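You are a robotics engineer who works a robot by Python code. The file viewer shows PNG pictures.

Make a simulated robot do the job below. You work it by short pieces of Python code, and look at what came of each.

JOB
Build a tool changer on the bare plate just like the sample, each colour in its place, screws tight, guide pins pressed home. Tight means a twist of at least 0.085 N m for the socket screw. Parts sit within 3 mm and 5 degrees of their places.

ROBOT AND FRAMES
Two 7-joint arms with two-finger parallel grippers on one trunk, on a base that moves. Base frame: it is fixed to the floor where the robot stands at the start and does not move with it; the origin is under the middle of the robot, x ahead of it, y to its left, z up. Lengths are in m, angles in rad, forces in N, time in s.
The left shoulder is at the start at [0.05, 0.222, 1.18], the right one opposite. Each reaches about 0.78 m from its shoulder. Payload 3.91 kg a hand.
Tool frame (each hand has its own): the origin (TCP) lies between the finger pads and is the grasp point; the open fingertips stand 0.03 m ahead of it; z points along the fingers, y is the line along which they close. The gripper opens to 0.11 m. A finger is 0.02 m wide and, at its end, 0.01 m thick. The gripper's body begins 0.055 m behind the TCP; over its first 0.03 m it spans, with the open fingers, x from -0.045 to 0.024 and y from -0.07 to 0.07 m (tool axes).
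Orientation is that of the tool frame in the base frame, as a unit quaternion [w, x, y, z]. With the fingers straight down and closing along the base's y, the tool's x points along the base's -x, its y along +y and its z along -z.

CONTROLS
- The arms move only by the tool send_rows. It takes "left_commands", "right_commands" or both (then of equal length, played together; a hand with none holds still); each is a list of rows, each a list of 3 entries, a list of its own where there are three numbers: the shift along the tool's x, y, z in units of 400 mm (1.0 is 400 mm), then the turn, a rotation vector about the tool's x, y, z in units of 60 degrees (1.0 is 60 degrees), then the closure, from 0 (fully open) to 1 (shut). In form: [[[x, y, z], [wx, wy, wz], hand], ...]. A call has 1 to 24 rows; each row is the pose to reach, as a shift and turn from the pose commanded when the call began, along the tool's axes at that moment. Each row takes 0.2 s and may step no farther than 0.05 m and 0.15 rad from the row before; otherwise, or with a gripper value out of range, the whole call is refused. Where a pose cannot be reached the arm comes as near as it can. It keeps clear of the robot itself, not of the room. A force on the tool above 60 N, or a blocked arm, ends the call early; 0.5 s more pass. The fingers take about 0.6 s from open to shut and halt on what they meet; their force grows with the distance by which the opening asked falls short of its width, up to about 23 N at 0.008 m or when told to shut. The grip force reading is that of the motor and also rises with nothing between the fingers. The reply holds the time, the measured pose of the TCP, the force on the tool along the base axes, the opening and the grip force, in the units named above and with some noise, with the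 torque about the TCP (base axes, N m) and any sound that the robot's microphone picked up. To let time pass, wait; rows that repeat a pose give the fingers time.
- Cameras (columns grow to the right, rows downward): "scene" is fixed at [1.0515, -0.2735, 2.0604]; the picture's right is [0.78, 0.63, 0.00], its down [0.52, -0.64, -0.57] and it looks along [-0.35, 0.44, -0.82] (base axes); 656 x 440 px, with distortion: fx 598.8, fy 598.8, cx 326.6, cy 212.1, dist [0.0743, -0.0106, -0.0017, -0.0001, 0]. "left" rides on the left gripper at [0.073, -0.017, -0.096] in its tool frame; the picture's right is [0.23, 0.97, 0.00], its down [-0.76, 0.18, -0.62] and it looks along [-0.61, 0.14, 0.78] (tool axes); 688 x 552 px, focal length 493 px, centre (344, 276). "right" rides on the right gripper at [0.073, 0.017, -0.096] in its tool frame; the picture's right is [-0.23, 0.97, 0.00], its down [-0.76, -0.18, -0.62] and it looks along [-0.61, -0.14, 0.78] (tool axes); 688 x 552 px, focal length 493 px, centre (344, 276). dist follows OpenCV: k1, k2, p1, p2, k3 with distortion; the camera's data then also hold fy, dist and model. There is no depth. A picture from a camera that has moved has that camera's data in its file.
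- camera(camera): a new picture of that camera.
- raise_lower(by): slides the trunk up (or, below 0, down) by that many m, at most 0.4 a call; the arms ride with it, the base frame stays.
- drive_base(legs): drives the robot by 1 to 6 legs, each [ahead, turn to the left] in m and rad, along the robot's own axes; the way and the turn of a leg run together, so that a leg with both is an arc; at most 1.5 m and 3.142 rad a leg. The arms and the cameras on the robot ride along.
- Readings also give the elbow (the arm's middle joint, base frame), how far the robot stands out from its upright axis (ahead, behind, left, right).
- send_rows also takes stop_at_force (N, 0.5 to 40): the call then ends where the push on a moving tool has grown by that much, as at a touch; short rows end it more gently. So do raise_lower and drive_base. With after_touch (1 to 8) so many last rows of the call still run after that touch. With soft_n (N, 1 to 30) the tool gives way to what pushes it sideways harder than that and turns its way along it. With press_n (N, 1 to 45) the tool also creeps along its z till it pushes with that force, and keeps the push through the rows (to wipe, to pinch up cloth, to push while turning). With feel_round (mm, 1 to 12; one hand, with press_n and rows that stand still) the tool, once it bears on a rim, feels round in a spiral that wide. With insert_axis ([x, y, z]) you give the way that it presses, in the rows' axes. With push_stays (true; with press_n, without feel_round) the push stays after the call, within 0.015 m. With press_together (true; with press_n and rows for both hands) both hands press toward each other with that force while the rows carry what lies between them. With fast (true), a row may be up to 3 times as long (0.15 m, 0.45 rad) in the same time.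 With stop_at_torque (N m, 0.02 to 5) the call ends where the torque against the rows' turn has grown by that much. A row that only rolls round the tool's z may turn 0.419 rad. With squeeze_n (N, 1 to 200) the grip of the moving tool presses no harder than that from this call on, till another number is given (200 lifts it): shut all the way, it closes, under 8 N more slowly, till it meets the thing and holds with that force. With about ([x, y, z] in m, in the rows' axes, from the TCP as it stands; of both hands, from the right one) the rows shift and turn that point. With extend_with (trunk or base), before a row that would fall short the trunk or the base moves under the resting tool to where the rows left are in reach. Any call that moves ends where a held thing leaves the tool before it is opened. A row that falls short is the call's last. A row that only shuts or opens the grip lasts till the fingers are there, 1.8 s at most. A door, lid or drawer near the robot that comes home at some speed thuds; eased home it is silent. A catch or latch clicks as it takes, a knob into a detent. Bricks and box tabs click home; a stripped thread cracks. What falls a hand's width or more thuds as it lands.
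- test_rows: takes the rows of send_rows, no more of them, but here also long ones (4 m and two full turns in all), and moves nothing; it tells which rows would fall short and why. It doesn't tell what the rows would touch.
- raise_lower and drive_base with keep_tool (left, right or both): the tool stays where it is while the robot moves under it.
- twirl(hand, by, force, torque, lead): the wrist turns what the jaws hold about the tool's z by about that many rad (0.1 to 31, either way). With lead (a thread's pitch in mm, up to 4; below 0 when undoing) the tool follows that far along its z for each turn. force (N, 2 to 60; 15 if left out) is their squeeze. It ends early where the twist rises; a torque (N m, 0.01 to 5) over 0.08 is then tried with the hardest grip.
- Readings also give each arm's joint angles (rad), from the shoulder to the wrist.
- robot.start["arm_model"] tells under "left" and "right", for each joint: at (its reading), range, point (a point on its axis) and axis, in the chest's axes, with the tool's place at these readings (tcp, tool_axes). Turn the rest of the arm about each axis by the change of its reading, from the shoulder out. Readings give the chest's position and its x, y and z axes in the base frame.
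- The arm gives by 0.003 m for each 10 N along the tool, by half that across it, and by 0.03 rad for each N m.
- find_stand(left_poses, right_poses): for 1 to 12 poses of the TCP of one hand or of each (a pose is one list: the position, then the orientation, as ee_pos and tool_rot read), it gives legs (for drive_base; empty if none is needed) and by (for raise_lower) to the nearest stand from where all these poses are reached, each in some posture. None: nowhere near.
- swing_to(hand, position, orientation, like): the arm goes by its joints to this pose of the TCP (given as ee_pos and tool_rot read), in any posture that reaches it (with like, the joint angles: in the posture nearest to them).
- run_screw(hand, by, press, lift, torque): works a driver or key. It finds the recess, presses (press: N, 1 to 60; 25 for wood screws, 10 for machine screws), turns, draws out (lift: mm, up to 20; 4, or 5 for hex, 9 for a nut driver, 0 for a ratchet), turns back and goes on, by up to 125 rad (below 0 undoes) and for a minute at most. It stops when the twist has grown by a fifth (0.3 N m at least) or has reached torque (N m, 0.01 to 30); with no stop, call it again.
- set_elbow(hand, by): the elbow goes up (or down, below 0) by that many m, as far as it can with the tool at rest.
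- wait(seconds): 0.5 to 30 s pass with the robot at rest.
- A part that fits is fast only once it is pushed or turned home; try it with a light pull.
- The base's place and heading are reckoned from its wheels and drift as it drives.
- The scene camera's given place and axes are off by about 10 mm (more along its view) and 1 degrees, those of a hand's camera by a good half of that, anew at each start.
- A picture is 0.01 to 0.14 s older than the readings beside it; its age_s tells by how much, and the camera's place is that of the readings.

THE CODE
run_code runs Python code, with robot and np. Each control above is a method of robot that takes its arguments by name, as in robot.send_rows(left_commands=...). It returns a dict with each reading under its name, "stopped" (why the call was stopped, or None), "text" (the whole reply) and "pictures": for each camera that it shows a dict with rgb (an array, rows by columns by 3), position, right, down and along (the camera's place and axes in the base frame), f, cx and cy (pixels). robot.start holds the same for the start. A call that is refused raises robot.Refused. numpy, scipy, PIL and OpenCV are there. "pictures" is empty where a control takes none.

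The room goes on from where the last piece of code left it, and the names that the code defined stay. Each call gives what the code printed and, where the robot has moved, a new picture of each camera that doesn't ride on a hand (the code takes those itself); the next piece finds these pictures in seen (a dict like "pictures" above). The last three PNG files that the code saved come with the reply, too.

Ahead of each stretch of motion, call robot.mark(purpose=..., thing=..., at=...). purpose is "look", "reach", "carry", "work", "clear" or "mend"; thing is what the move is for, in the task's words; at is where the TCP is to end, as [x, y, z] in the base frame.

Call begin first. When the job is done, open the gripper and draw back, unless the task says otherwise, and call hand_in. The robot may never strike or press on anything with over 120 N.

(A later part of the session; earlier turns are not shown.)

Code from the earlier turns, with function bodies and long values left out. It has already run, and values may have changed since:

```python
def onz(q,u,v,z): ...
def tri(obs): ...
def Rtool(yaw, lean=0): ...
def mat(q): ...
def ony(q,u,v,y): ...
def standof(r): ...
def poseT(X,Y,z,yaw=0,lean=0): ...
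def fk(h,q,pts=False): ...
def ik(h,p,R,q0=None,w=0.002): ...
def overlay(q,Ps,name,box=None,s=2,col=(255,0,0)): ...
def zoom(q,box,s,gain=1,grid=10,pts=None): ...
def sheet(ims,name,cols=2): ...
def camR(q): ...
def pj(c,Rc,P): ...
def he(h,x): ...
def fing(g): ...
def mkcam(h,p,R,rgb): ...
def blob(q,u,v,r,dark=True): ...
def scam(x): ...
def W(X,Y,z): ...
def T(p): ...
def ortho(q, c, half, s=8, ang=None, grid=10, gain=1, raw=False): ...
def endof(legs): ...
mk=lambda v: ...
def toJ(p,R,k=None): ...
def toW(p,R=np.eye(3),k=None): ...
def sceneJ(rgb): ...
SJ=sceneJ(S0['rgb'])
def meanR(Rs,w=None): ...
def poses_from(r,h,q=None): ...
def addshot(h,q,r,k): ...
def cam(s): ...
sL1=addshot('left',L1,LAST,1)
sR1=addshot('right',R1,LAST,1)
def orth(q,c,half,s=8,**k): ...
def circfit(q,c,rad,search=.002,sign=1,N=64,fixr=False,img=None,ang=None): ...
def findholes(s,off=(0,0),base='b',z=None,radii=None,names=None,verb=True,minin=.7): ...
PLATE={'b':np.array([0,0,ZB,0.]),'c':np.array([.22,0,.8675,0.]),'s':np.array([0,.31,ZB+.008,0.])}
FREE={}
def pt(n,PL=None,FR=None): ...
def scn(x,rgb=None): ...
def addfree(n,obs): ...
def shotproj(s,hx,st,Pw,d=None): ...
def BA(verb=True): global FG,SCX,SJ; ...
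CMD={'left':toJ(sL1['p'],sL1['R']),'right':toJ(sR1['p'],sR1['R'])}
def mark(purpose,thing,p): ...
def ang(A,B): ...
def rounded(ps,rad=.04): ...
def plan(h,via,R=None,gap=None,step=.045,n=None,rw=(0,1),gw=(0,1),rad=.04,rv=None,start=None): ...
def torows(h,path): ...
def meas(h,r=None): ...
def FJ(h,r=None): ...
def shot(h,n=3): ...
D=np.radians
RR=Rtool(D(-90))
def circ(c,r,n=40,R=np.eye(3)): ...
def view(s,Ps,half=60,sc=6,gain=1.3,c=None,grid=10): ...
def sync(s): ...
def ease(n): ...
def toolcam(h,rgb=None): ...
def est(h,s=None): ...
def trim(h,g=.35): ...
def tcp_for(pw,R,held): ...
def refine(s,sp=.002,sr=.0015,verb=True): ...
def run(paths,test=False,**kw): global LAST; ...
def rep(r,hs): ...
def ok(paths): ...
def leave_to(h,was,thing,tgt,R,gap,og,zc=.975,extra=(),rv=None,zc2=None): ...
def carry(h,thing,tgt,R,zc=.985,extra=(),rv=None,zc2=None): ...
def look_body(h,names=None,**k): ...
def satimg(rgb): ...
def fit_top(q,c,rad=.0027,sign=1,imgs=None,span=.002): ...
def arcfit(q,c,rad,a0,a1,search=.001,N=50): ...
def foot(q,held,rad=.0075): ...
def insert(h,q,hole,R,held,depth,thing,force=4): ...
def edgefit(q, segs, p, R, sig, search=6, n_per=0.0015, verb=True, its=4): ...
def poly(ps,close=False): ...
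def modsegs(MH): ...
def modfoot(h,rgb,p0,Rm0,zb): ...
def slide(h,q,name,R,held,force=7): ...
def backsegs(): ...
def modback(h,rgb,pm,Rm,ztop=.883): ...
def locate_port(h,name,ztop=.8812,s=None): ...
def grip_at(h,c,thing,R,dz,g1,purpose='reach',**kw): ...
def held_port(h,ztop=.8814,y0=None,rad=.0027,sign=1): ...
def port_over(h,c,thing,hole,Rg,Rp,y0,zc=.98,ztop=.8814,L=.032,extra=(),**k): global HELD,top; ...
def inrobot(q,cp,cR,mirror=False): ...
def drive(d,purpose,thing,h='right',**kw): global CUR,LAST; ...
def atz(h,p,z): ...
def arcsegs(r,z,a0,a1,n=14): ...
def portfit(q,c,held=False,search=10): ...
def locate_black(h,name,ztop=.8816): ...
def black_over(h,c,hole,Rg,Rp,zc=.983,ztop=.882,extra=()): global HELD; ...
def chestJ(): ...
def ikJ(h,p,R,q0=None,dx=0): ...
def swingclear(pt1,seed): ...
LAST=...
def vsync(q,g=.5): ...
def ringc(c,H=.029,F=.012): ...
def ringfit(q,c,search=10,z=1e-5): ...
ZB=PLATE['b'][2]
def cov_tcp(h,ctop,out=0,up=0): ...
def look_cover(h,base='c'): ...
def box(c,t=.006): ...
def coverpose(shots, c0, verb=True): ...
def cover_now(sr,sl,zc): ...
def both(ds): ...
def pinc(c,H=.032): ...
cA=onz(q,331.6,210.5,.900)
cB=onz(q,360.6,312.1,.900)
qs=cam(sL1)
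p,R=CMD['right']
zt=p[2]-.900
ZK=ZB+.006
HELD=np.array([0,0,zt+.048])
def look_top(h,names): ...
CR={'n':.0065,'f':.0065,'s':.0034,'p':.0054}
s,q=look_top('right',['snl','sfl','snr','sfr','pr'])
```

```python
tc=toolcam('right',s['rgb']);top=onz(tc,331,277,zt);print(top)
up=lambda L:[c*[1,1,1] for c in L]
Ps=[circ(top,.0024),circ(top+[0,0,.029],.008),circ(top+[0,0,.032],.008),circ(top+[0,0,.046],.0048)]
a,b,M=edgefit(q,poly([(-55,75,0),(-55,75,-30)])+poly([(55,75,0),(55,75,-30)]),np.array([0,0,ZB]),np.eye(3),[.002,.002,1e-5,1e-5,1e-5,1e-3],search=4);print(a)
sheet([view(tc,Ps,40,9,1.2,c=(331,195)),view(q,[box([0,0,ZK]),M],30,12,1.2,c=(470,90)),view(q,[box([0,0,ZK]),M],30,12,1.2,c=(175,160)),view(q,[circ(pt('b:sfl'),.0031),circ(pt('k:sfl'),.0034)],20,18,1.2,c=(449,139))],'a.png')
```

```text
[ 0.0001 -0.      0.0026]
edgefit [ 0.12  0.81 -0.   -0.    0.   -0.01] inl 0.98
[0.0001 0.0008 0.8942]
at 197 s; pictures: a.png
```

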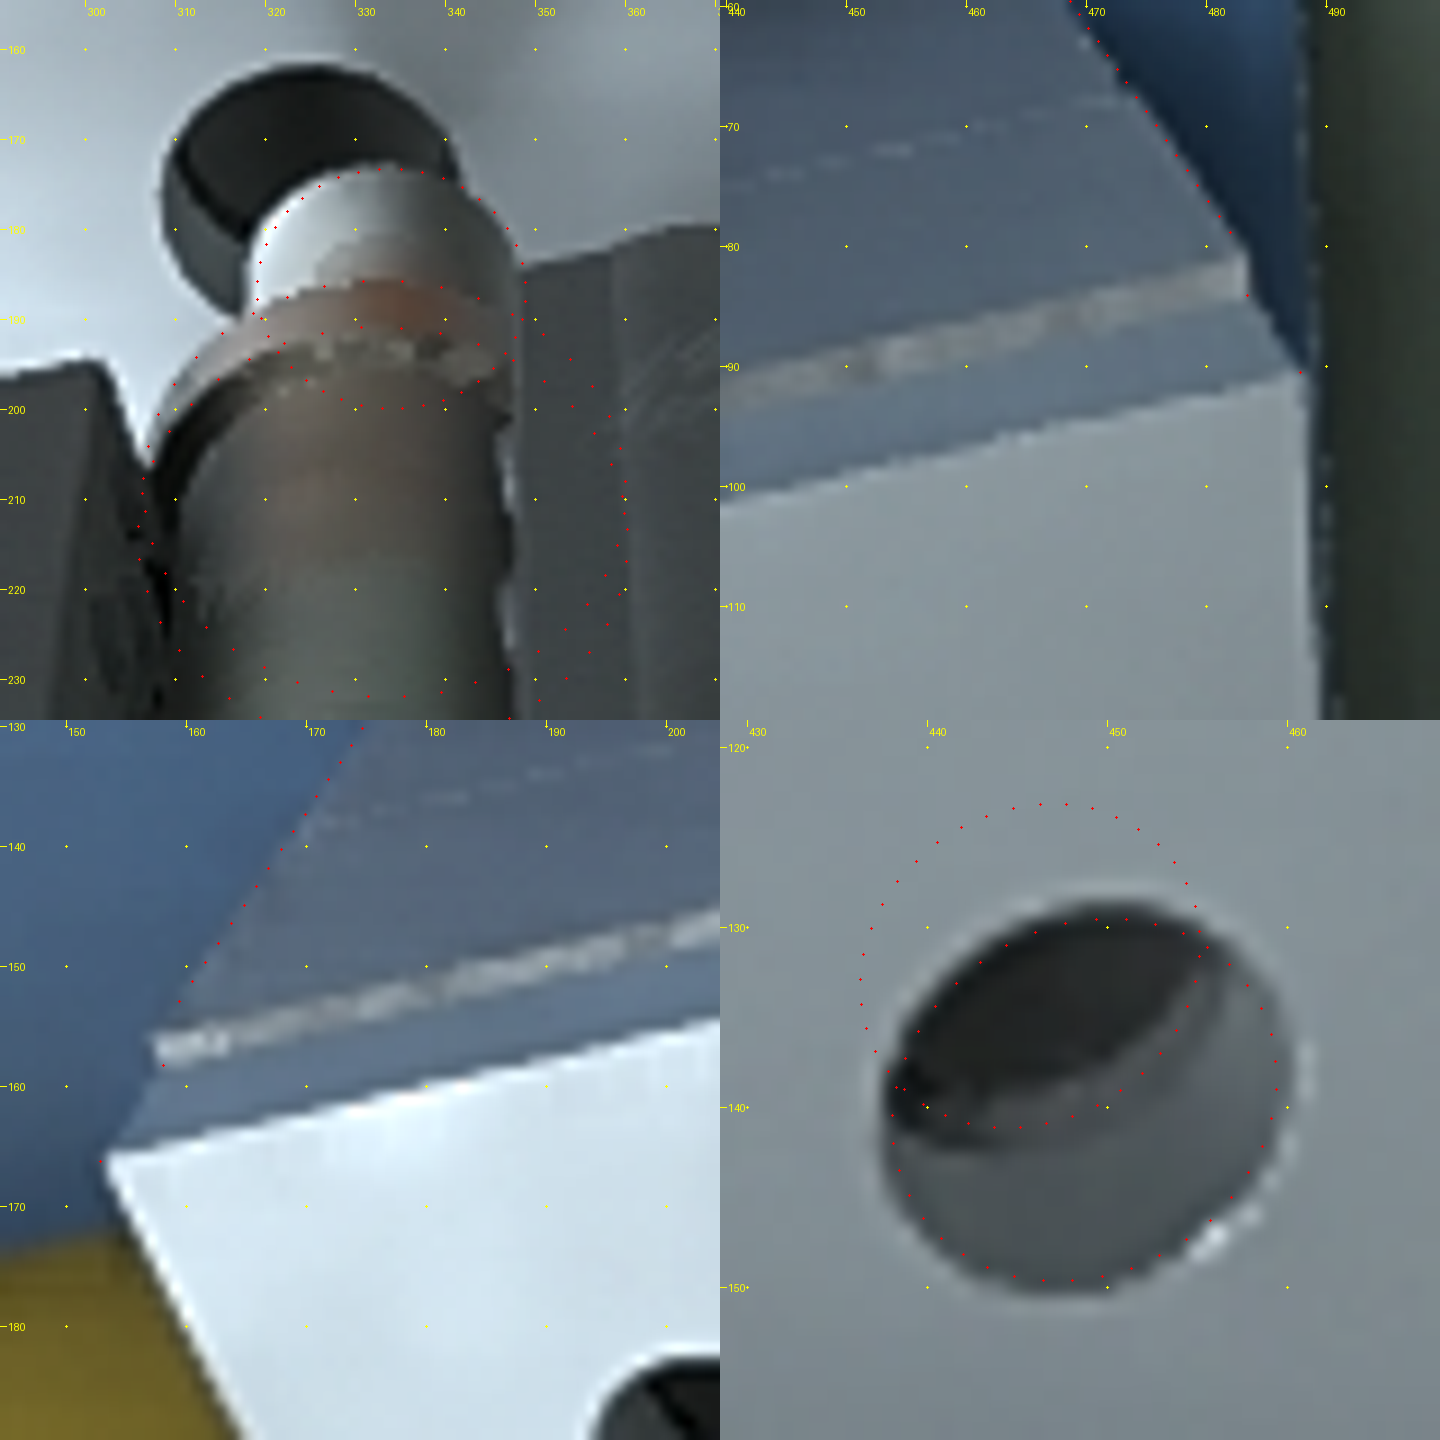

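```python
PLATE['k']=np.array([-.0001,-.0008,ZK,0.]);q=refine(s);s['obs']={};vsync(q)
HELD=foot(q,top+[0,0,.046],.005);print(HELD)
hole=np.array([0,.058,ZK])
pa=[(tcp_for(hole+[0,y*1e-3,z*1e-3],RR,HELD),RR,0) for y,z in [(-.7,5),(-.7,2),(-.7,.5),(-.6,-1.5),(.5,-3.5),(0,-5),(0,-7),(0,-10),(0,-13),(0,-16)]]
mark('carry','guide pin',pa[-1][0]);r=run({'right':pa},stop_at_force=12)
def pinstate(hole,names):
    s,q=look_top('right',names);s['obs']={};tc=toolcam('right',s['rgb']);f=circfit(tc,top,.0024,.001,sign=-1)
    print('foot',(q['p']+q['R']@HELD-hole)*1e3,'tip in hand',f and f[0]*1e3)
    sl=shot('left');ql=cam(sl);sheet([zoom(s,(230,130,430,330),3.5,1.3),view(ql,[circ(hole,.008)],40,9,1.3)],'a.png');return s,q
s,q=pinstate(hole,['snl','sfl','snr','sfr'])
```

```text
refine 3 [0.34 0.96 0.01 0.03 0.27 1.14] px 0.02 vs cmd [3.29 0.14 0.77] [-1.  -1.   2.1]
foot shift [-0.34 -0.01  0.  ] 0.94
[ 0.0001 -0.0004  0.0486]
right t 199.3 p [  0.3  57.2 940.7] err [-0.1 -0.7  7.9] [ 2. -6. -5.] F [ 0.4 -1.3 -1.2] T [-0.05, -0.05, -0.01] gap 0.0116 22.9 q [ 1.59 -0.28 -1.73  1.38 -1.53  1.41  0.1 ] trunk 0.067
  stopped: stopped in row 10 (right hand): the force on the tool changed by as much as was asked; the commanded pose now lies on the row's line, as far along as the tool got []
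['k:snl', 'k:sfl']
refine 2 [ 0.62  0.56 -0.14  0.01  0.74  1.55] px 0.04 vs cmd [ 0.43  0.37 -0.35] [ 2.7 -5.2 -2.2]
foot [-0.2157  0.08   -9.1517] tip in hand [ 0.0954 -0.1403  2.6358]
at 199 s; pictures: scene, a.png
```

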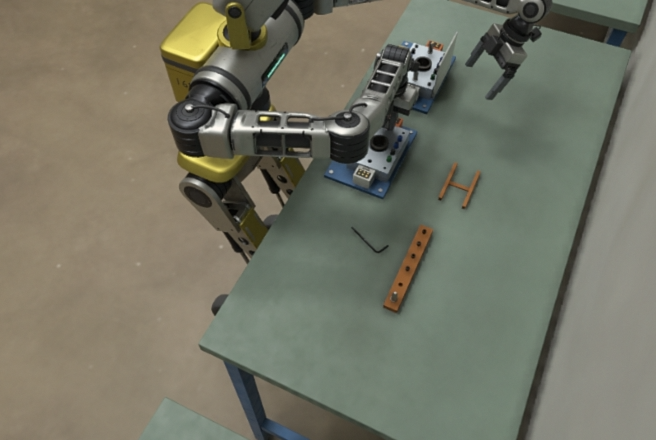

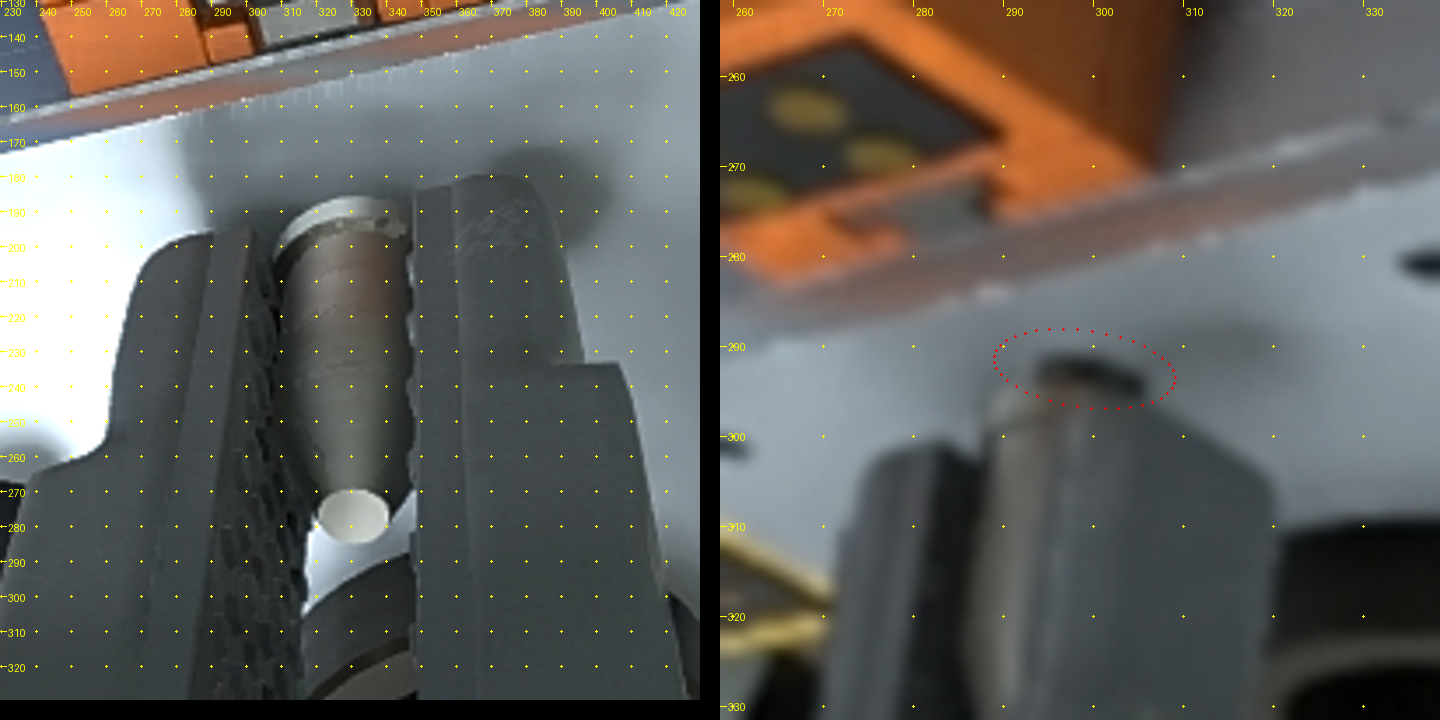

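```python
vsync(q,.01);p0,R=CMD['right'];mark('work','guide pin',p0-[0,0,.005])
r=run({'right':[(p0,R,0)]*3},press_n=35)
s,q=pinstate(hole,['snl','sfl','snr','sfr'])
```

```text
right t 200.2 p [  0.2  58.6 934.4] err [ 0.3  0.8 -5.2] [ 8. -7. -3.] F [ 1.8 -1.9 23.1] T [-0.08, -0.04, 0.03] gap 0.0116 22.6 q [ 1.58 -0.28 -1.74  1.38 -1.54  1.4   0.1 ] trunk 0.067
  stopped: None ['heard: snap']
['k:snl', 'k:sfl']
refine 2 [-0.19  0.3   0.01  0.01  0.34  0.61] px 0.02 vs cmd [ 0.26  0.24 -0.08] [ 8.  -5.6 -3.1]
foot [ -0.1956   0.4398 -14.1261] tip in hand [ 0.0068 -0.1755  2.6358]
at 200 s; pictures: scene, a.png
```

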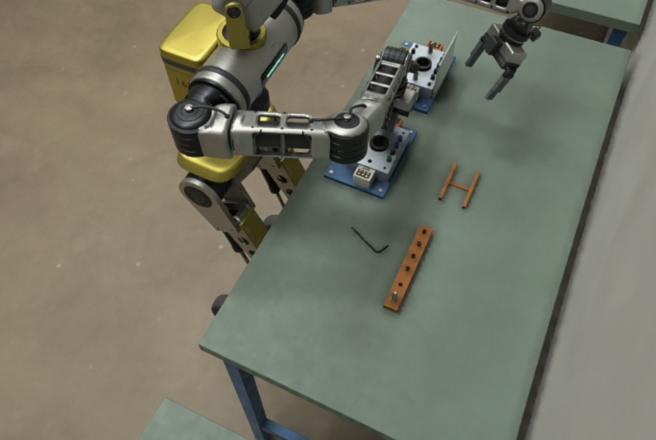

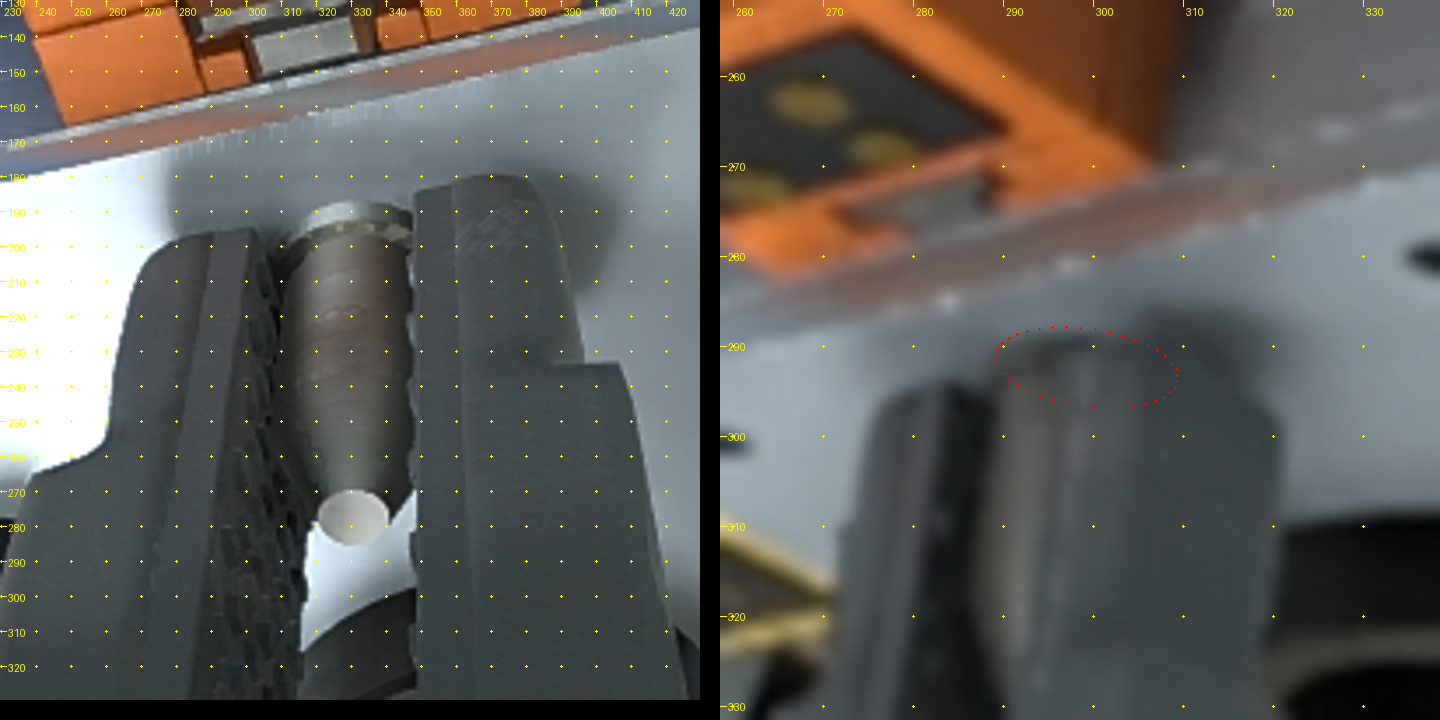

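```python
CMD['right']=(q['p'].copy(),CMD['right'][1]);p0,R=CMD['right']
r=run({'right':[(p0+[0,0,.001],R,0),(p0+[0,0,.0018],R,0)]})
s,q=pinstate(hole,['snl','sfl','snr','sfr'])
```

```text
right t 200.9 p [  0.3  58.5 934.4] err [ 0.4  0.6 -2.1] [ 8. -4. -1.] F [ 1.4 -2.2 17.4] T [-0.07, 0.0, -0.03] gap 0.0116 23.0 q [ 1.58 -0.28 -1.74  1.38 -1.54  1.4   0.1 ] trunk 0.067
['k:snl', 'k:sfl']
refine 2 [-0.2   0.37  0.05  0.01  0.04  0.05] px 0.0 vs cmd [ 0.08  0.02 -1.78] [ 8.6 -3.5 -2.3]
foot [ -0.2142   0.4857 -14.1046] tip in hand [ 0.0127 -0.1782  2.6358]
at 201 s; pictures: scene, a.png
```

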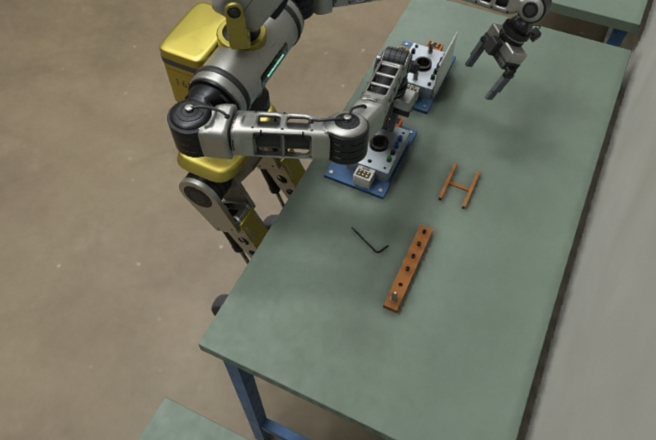

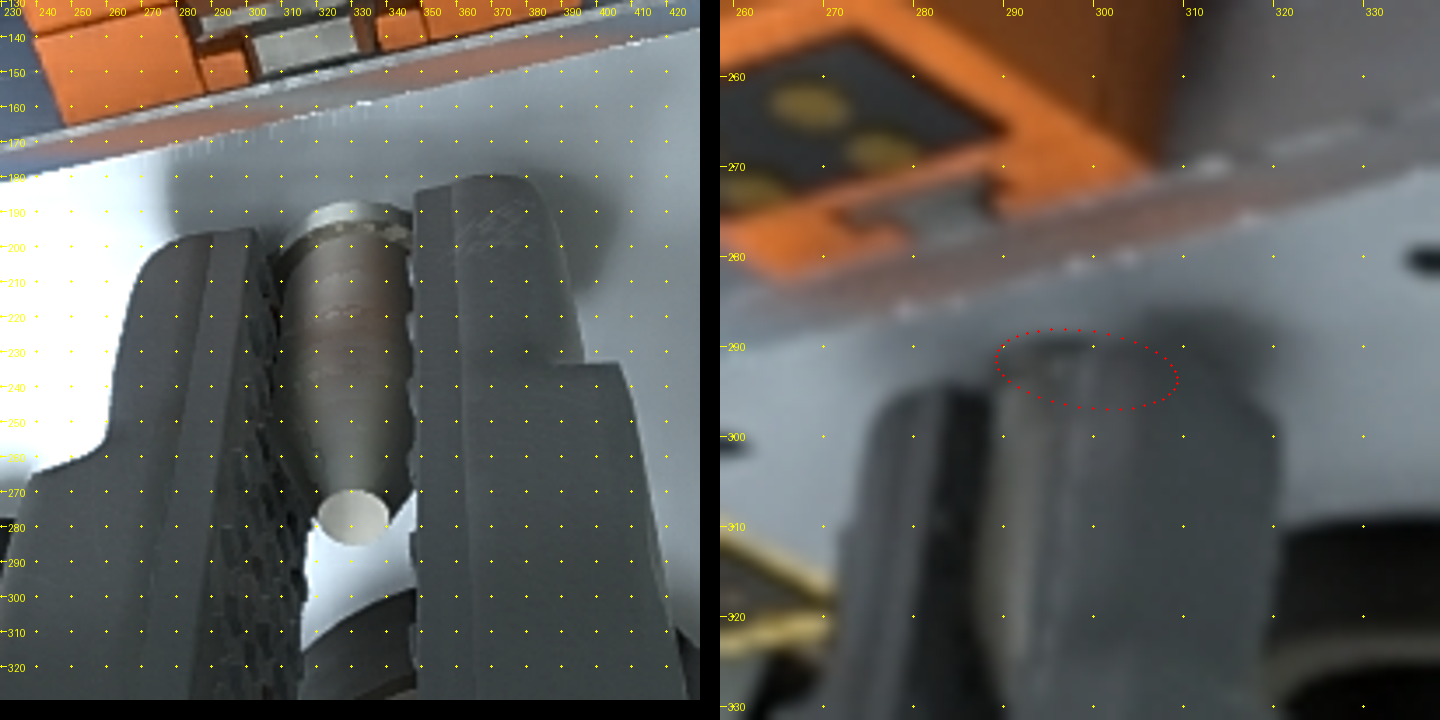

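```python
vsync(q,.01);p0,R=CMD['right'];p1=q['p']+[0,0,.0016]
r=run({'right':[((p0+2*p1)/3,R,0),(p1,R,0)]})
s,q=pinstate(hole,['snl','sfl','snr','sfr'])
a,b,M=edgefit(q,poly([(-55,75,0),(-55,75,-30)])+poly([(55,75,0),(55,75,-30)]),np.array([0,0,ZB]),np.eye(3),[.002,.002,1e-5,1e-5,1e-5,1e-3],search=4)
```

```text
right t 201.5 p [  0.3  58.6 934.4] err [ 0.3  0.6 -1.9] [ 5. -3. -1.] F [2.5 1.  2.8] T [0.05, -0.02, -0.02] gap 0.0116 22.4 q [ 1.58 -0.28 -1.74  1.38 -1.54  1.4   0.1 ] trunk 0.067
['k:snl', 'k:sfl']
refine 2 [-0.18  0.32 -0.15  0.01  0.1   0.16] px 0.0 vs cmd [ 0.03  0.06 -1.56] [ 7.3 -3.2 -1.5]
foot [ -0.1984   0.4882 -14.0662] tip in hand [ 0.0303 -0.1867  2.6358]
edgefit [ 0.03 -0.05  0.   -0.    0.    0.  ] inl 0.98
at 202 s; pictures: scene, a.png
```

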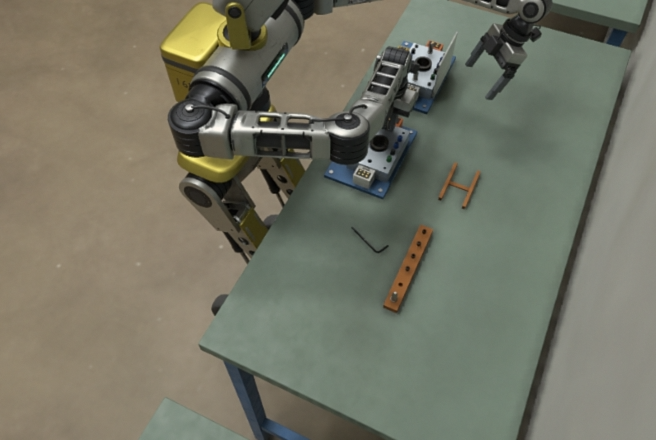

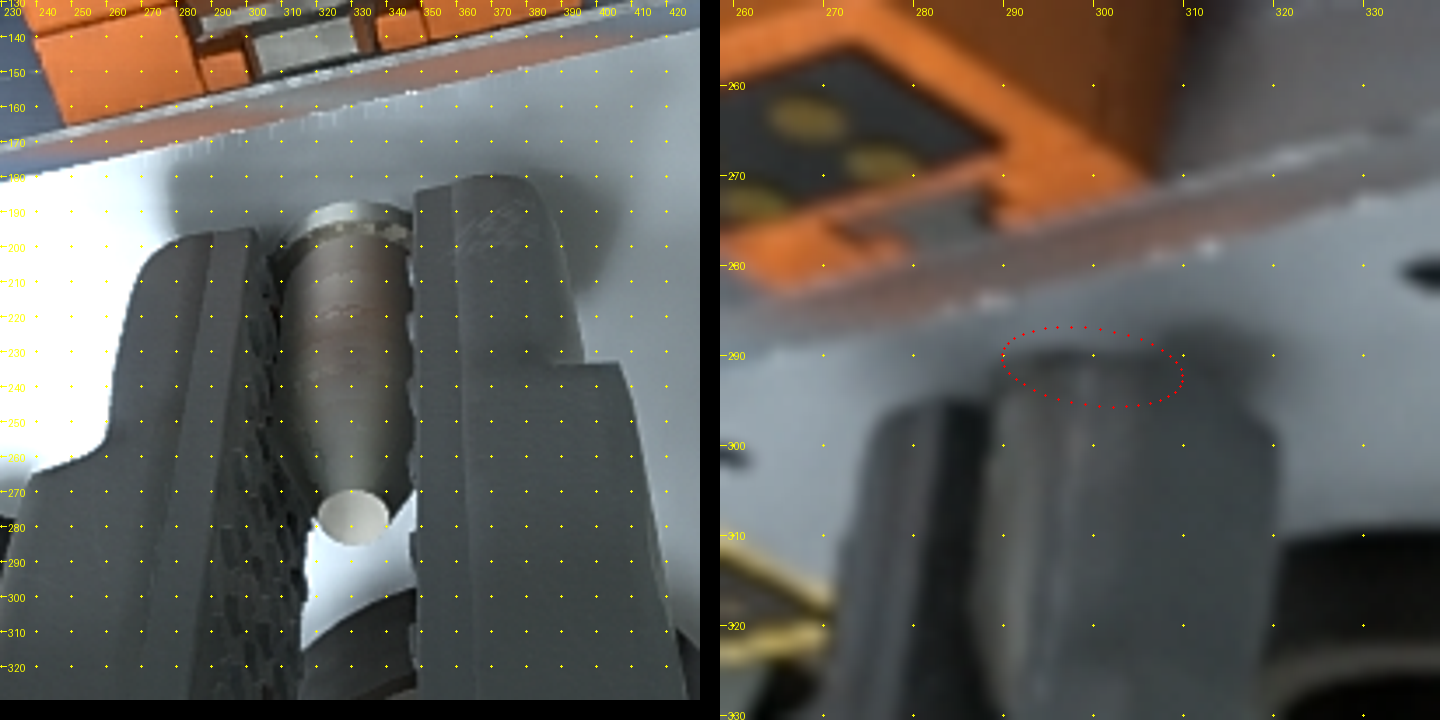

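```python
p0,R=CMD['right'];CMD['right']=(q['p']-[0,0,.0012],R)
r=run({'right':[(q['p']+[0,0,.0024],R,0)]})
s,q=pinstate(hole,['snl','sfl','snr','sfr'])
```

```text
right t 202.0 p [  0.4  58.6 934.4] err [ 0.4  0.6 -2.7] [ 6. -1. -3.] F [ 2.2  1.7 -5.9] T [0.11, -0.06, -0.01] gap 0.0116 23.0 q [ 1.58 -0.28 -1.74  1.38 -1.53  1.4   0.1 ] trunk 0.067
['k:snl', 'k:sfl']
refine 2 [-0.18  0.25 -0.23  0.    0.38  0.69] px 0.02 vs cmd [ 0.08 -0.02 -2.45] [ 7.1 -1.  -2.3]
foot [ -0.2204   0.4606 -14.1134] tip in hand [-0.0094 -0.1908  2.6358]
at 202 s; pictures: scene, a.png
```

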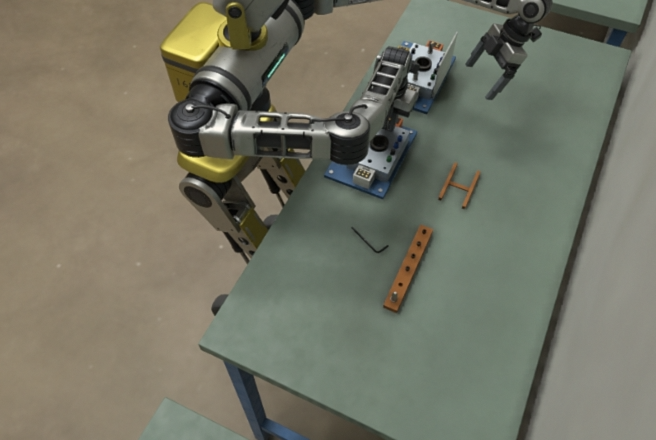

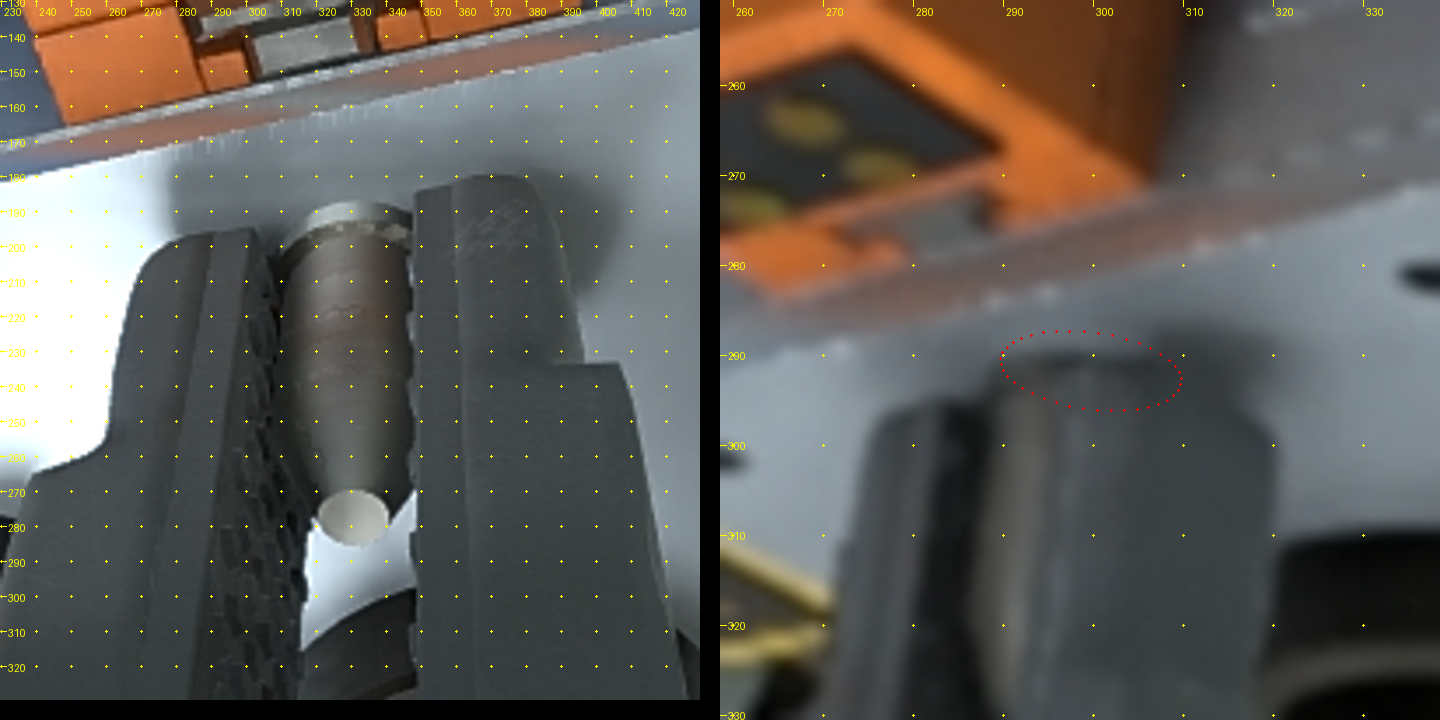

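```python
CMD['right']=(CMD['right'][0],meanR([CMD['right'][1],q['R']],[.7,.3]))
r=leave_to('right','guide pin','guide pin',np.r_[cB[:2],.94],RR,.03,.028,zc=.988,zc2=.975)
s=shot('right');trim('right',.5);q=mkcam('right',*CMD['right'],s['rgb']);view(q,pinc(cB),60,7,1.4).save('a.png')
```

```text
every row is in reach
right t 203.0 p [  0.4  58.6 934.6] err [ 0.4  0.6 -2.5] [ 3. -0. -3.] F [-0.8  0.3 -1. ] T [-0.01, -0.01, 0.0] gap 0.0275 0.1 q [ 1.58 -0.28 -1.74  1.38 -1.53  1.4   0.1 ] trunk 0.067
right t 206.4 p [ 187.6 -366.4  939. ] err [-1.9 -1.1 -1. ] [-3.  0. -2.] F [ 0.8  0.5 -0.2] T [0.0, 0.01, 0.02] gap 0.0307 0.1 q [ 1.59  0.79 -1.74  1.47 -1.54  1.41 -0.89] trunk 0.067
at 206 s; pictures: scene, a.png
```

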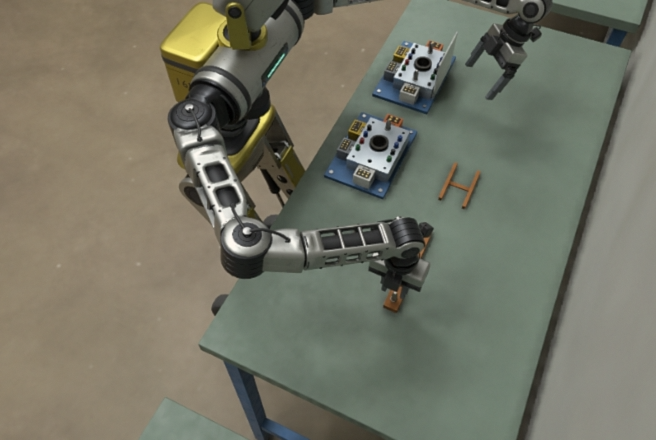

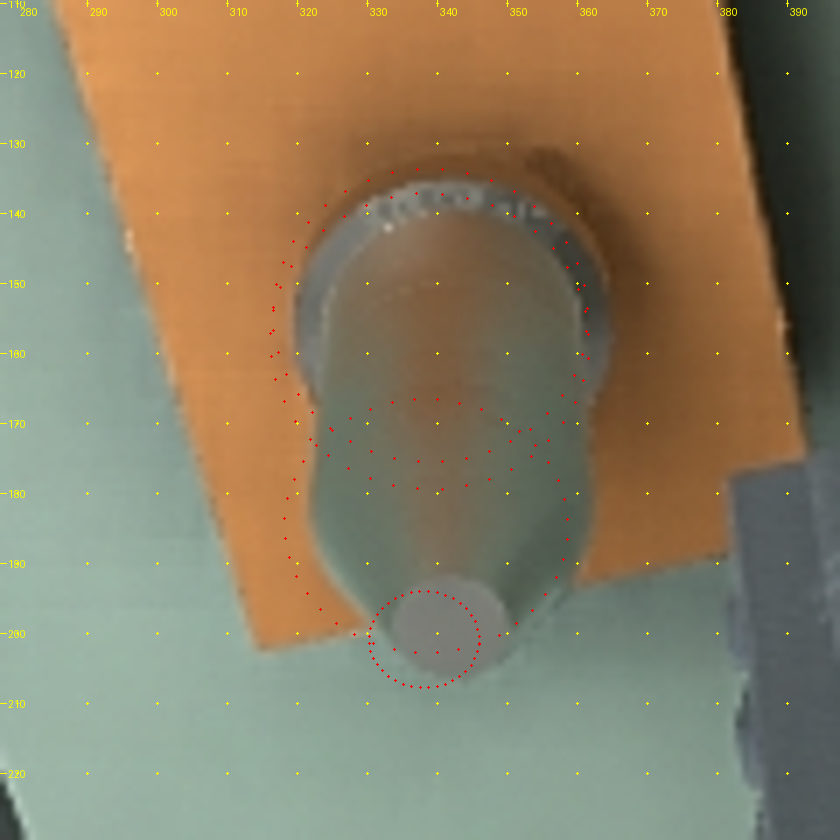

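```python
cB=onz(q,341.7,198.9,.900)
r=grip_at('right',cB,'guide pin',RR,.0025,.022);assert abs(LAST['right_finger_gap']-.012)<.0015
zt=CMD['right'][0][2]-.900;HELD=np.array([0,0,zt+.046]);hole=np.array([0,-.058,ZK])
r=carry('right','guide pin',tcp_for(hole+[0,-.0007,.006],RR,HELD),RR,zc=.982)
s,q=look_top('right',['snr','sfr']);s['obs']={}
tc=toolcam('right',s['rgb']);f=fit_top(tc,[0,0,zt],.0024,-1,[s['rgb'].mean(2)],.001);print(f);top=f[0]
HELD=foot(q,top+[0,0,.046],.005);print(HELD,(q['p']+q['R']@HELD-hole)*1e3)
view(q,[circ(pt('k:pr'),.0056),circ(q['p']+q['R']@HELD,.005),circ(q['p']+q['R']@top,.0024)],75,6,1.1).save('a.png')
```

```text
right t 208.0 p [ 189.4 -364.2  902.5] err [-1.3  0.6  0. ] [-3.  0. -1.] F [0.7 0.3 0.2] T [0.01, -0.01, -0.03] gap 0.0118 22.8 q [ 1.52  0.77 -1.76  1.42 -1.58  1.35 -0.9 ] trunk 0.067
every row is in reach
right t 211.1 p [  0.3 -59.4 955.4] err [ 0.3 -0.7  0.7] [-3.  0. -1.] F [ 0.6 -0.3 -0.6] T [0.0, -0.01, 0.02] gap 0.0118 22.8 q [ 1.64  0.11 -1.72  1.84 -1.54  1.42  0.16] trunk 0.067
['k:snr', 'k:sfr']
refine 2 [0.47 0.35 0.01 0.01 0.2  0.4 ] px 0.01 vs cmd [ 0.65 -0.8   0.59] [-1.8  1.  -0.4]
(array([-0.0003, -0.    ,  0.0025]), np.float64(0.002479955143223727), np.float64(0.671875))
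foot shift [-0.27 -0.06  0.  ] 0.82
[-0.0003 -0.0003  0.0485] [ 0.3072 -1.9268  6.5886]
at 211 s; pictures: scene, a.png
```

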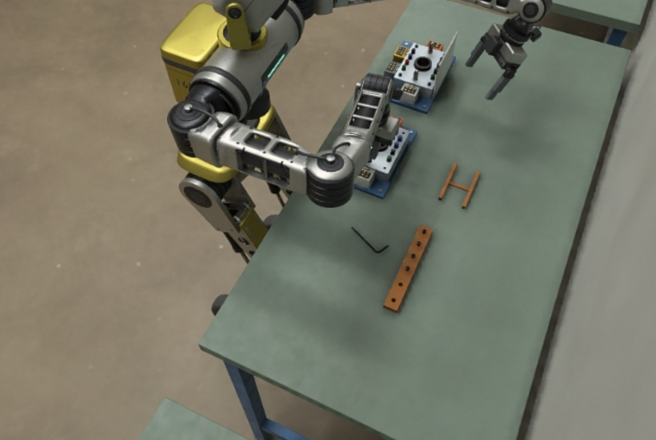

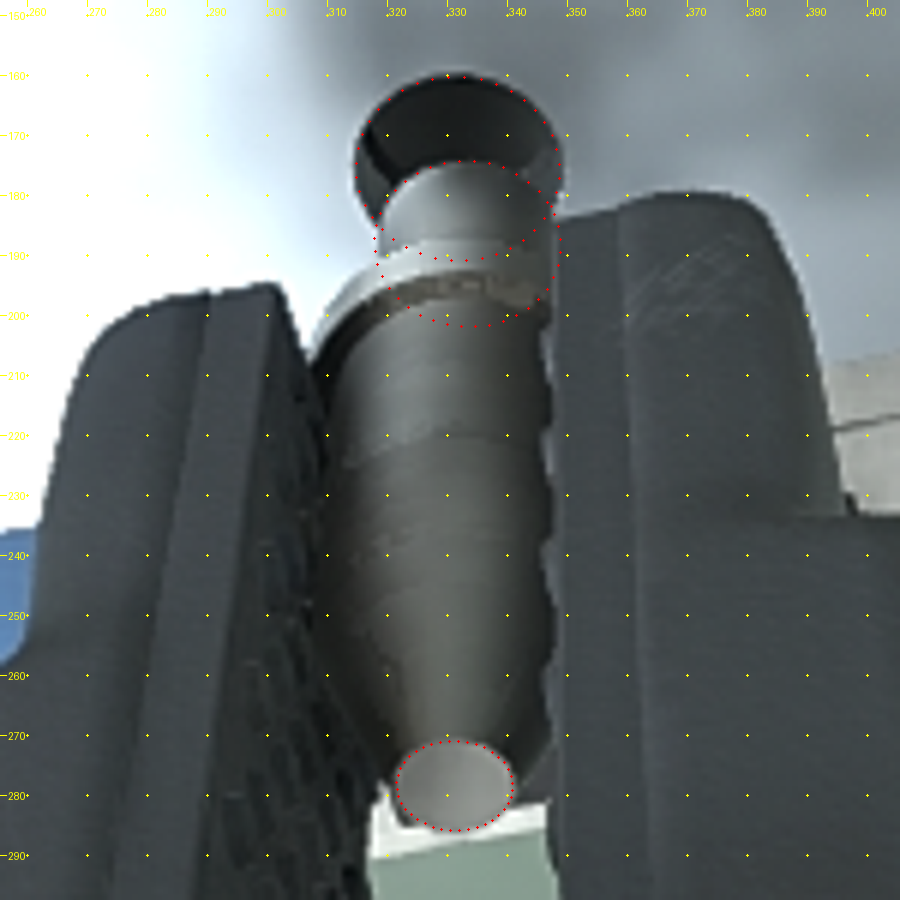

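```python
vsync(q)
pa=[(tcp_for(hole+[0,y*1e-3,z*1e-3],RR,HELD),RR,0) for y,z in [(-.7,3),(-.6,.8),(-.5,-1.5),(-.1,-4.5),(0,-6.5),(0,-9.5)]]
mark('carry','guide pin',pa[-1][0]);r=run({'right':pa},stop_at_force=12)
s,q=pinstate(hole,['snr','sfr']);assert (q['p']+q['R']@HELD-hole)[2]<-.0075
vsync(q,.01);p0,R=CMD['right'];mark('work','guide pin',p0-[0,0,.005])
r=run({'right':[(p0,R,0)]*3},press_n=35);snap='snap' in r['text']
s,q=pinstate(hole,['snr','sfr'])
if snap:
    CMD['right']=(q['p']-[0,0,FJ('right')[2]/2400],R)
    r=run({'right':[(q['p']-[0,0,.002],R,0),(q['p']+[0,0,.002],R,0)]})
    s,q=pinstate(hole,['snr','sfr'])
```

```text
right t 212.7 p [ -1.  -56.9 942.1] err [-1.3  0.8  2.9] [-6. -2. -3.] F [ 0.4 -1.9  4.2] T [-0.09, -0.07, -0.03] gap 0.0118 23.0 q [ 1.61  0.1  -1.74  1.82 -1.57  1.4   0.17] trunk 0.067
['k:snr', 'k:sfr']
refine 2 [ 1.18 -0.21 -0.43 -0.    0.69  1.3 ] px 0.04 vs cmd [0.02 0.2  2.56] [-5.3 -1.3 -1.8]
foot [ 0.0863 -0.057  -6.9394] tip in hand [-0.4871 -0.1242  2.5005]
Traceback (most recent call last):
  File "code94", line 5, in <module>
    s,q=pinstate(hole,['snr','sfr']);assert (q['p']+q['R']@HELD-hole)[2]<-.0075
                                            ^^^^^^^^^^^^^^^^^^^^^^^^^^^^^^^^^^^
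AssertionError
at 213 s; pictures: scene, a.png
```

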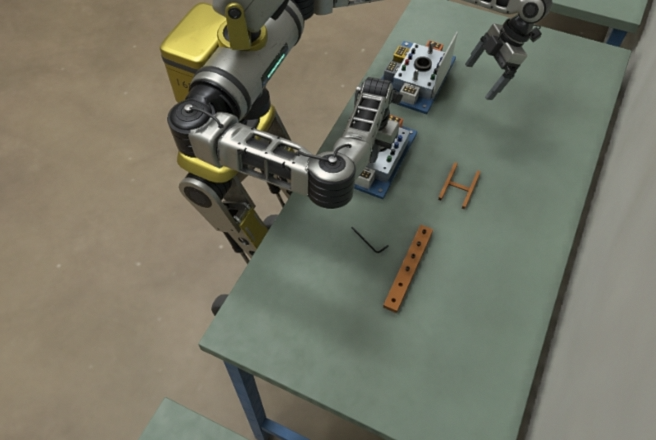

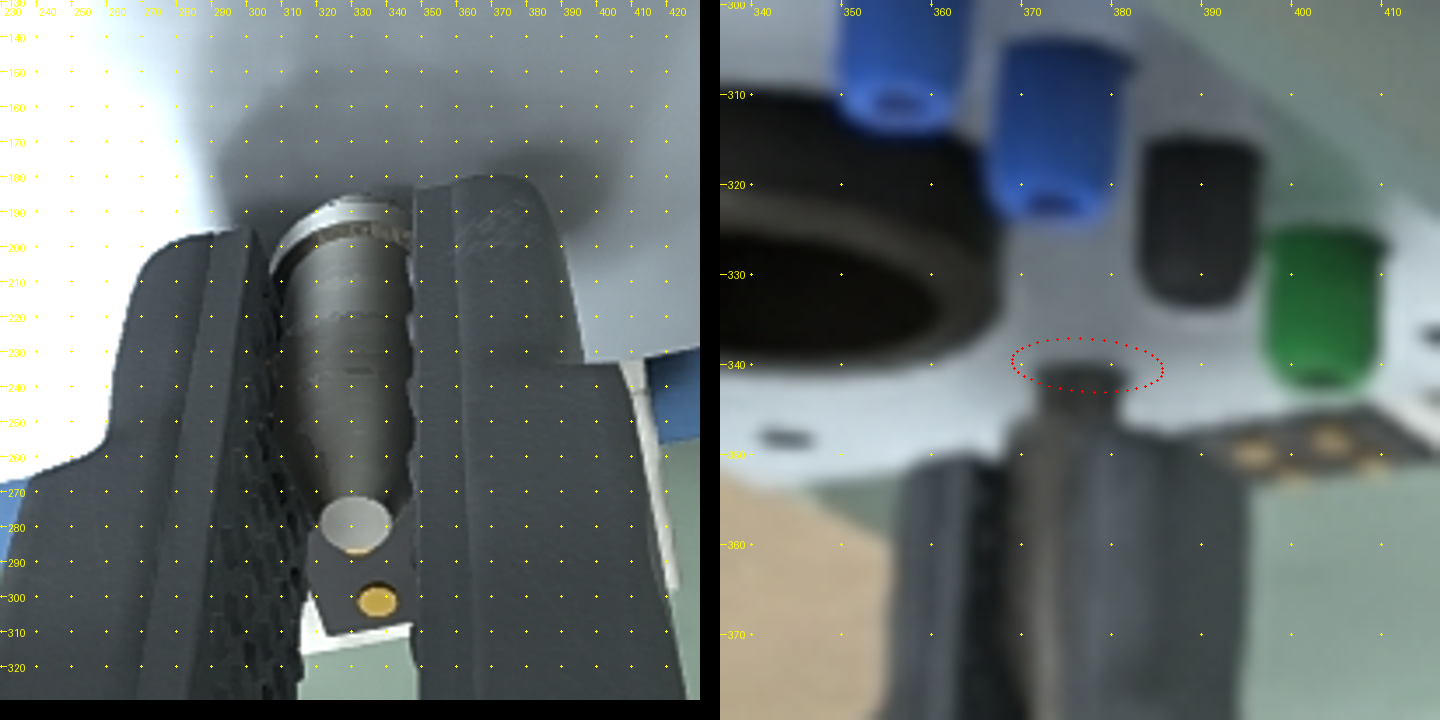

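```python
vsync(q,.01);p0,R=CMD['right'];mark('work','guide pin',p0-[0,0,.006])
r=run({'right':[(p0,R,0)]*3},press_n=35);snap='snap' in r['text']
s,q=pinstate(hole,['snr','sfr'])
if snap:
    CMD['right']=(q['p']-[0,0,FJ('right')[2]/2400],R)
    r=run({'right':[(q['p']-[0,0,.002],R,0),(q['p']+[0,0,.002],R,0)]})
    s,q=pinstate(hole,['snr','sfr'])
```

```text
right t 213.6 p [ -0.4 -56.8 934.1] err [-0.7  0.3 -6.4] [-3. -5. -2.] F [-1.3 -3.4 23.6] T [-0.17, 0.04, -0.01] gap 0.0118 22.9 q [ 1.6   0.1  -1.75  1.82 -1.59  1.39  0.16] trunk 0.067
  stopped: None ['heard: snap']
['k:snr', 'k:sfr']
refine 2 [0.69 0.15 0.52 0.   0.78 1.32] px 0.04 vs cmd [ 1.02  0.19 -0.17] [-3.3 -4.3 -0.3]
foot [  0.1571   0.2025 -13.9616] tip in hand [-0.4949 -0.1121  2.5005]
right t 214.1 p [ -0.2 -56.9 934.1] err [-0.4  0.4 -2.6] [-0. -3. -2.] F [-0.9  1.1 -1.1] T [0.07, -0.03, 0.0] gap 0.0118 22.9 q [ 1.6   0.1  -1.75  1.82 -1.59  1.39  0.17] trunk 0.067
['k:snr', 'k:sfr']
refine 2 [0.34 0.07 0.38 0.   0.74 1.24] px 0.04 vs cmd [ 0.14 -0.05 -1.99] [-1.3 -1.1 -0.3]
foot [  0.1378   0.2502 -13.9476] tip in hand [-0.506  -0.1303  2.5005]
at 214 s; pictures: scene, a.png
```

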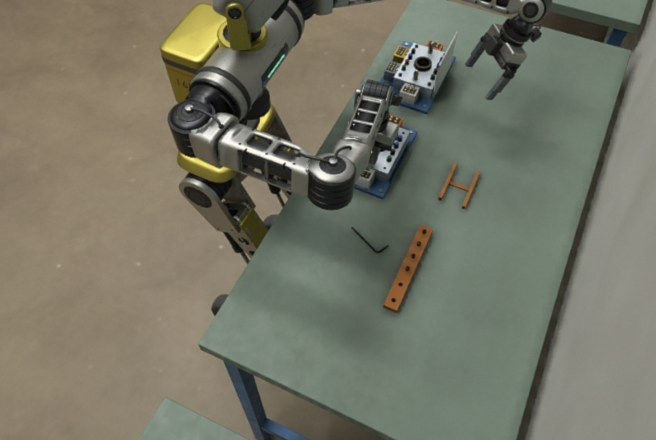

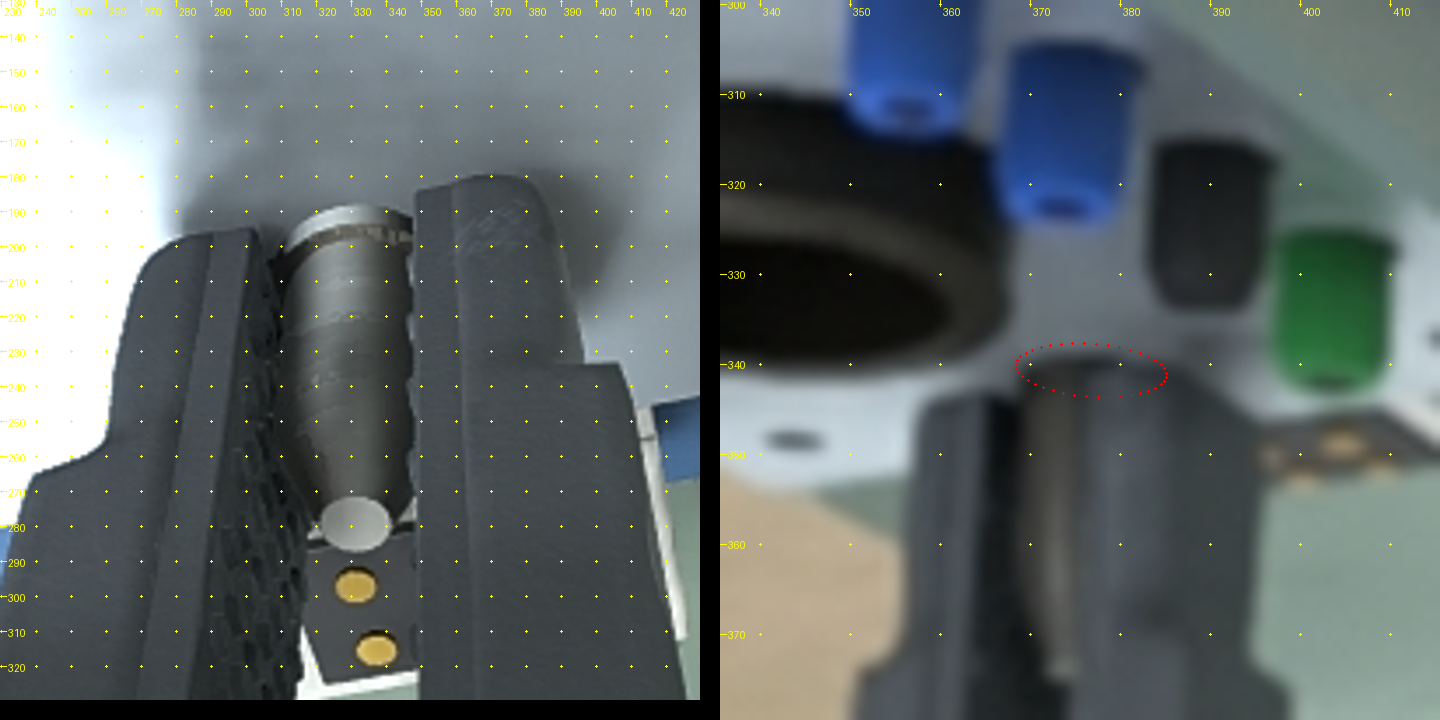

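```python
p0,R=CMD['right'];r=run({'right':[(p0+[0,0,.0017],R,0)]});s,q=pinstate(hole,['snr','sfr'])
assert (q['p']+q['R']@HELD-hole)[2]<-.0136
CMD['right']=(q['p']+[0,0,.002],meanR([R,q['R']]))
RS=Rtool(D(-50))
r=leave_to('right','guide pin','socket screw',np.r_[FREE['scr0'][:2],.915],RS,.026,.028,zc=.988,zc2=.965)
def locate_screw(name):
    s=shot('right');trim('right',.5);q=mkcam('right',*CMD['right'],s['rgb']);c=np.r_[FREE[name][:2],.872]
    d=q['position']-c;a=np.degrees(np.arctan2(d[1],d[0]))
    p,_,M=edgefit(q,arcsegs(5,-6,a-80,a+80,24)+arcsegs(5,-.6,a+100,a+260,24),c,np.eye(3),[.005,.005,1e-5,1e-5,1e-5,1e-5],search=9,its=6)
    print(p,(p-q['p'])*1e3);view(q,[M,circ(p-[0,0,.01],.003)],40,9,1.6).save('a.png');return s,p
s,c=locate_screw('scr0')
```

```text
right t 214.4 p [ -0.2 -56.9 934.1] err [-0.4  0.4 -4.3] [-2. -1. -2.] F [-0.1  2.2 -8.6] T [0.09, -0.01, 0.01] gap 0.0118 23.5 q [ 1.6   0.1  -1.75  1.82 -1.59  1.39  0.17] trunk 0.067
['k:snr', 'k:sfr']
refine 2 [0.33 0.06 0.36 0.   0.57 0.93] px 0.03 vs cmd [ 0.17 -0.06 -3.71] [-1.9  0.  -0.6]
foot [  0.1221   0.2069 -13.9681] tip in hand [-0.5061 -0.1376  2.5005]
every row is in reach
right t 215.4 p [ -0.  -56.8 934.3] err [-0.5  0.6 -2.4] [-1. -1. -2.] F [-0.9  0.  -1. ] T [-0.03, 0.01, -0.02] gap 0.0277 0.0 q [ 1.6   0.1  -1.75  1.82 -1.59  1.39  0.16] trunk 0.069
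right t 217.7 p [ 187.8 -177.1  916. ] err [-2.4 -2.1  1. ] [ 2. -1. -2.] F [ 0.6 -0.4 -0.1] T [-0.01, -0.01, 0.0] gap 0.0277 0.2 q [ 1.52  0.32 -1.71  1.29 -1.57  1.4  -1.27] trunk 0.069
edgefit [ 1.1  -1.05 -0.   -0.   -0.    0.  ] inl 0.85
[ 0.1912 -0.1761  0.872 ] [  2.2468  -0.6504 -43.6795]
at 218 s; pictures: scene, a.png
```

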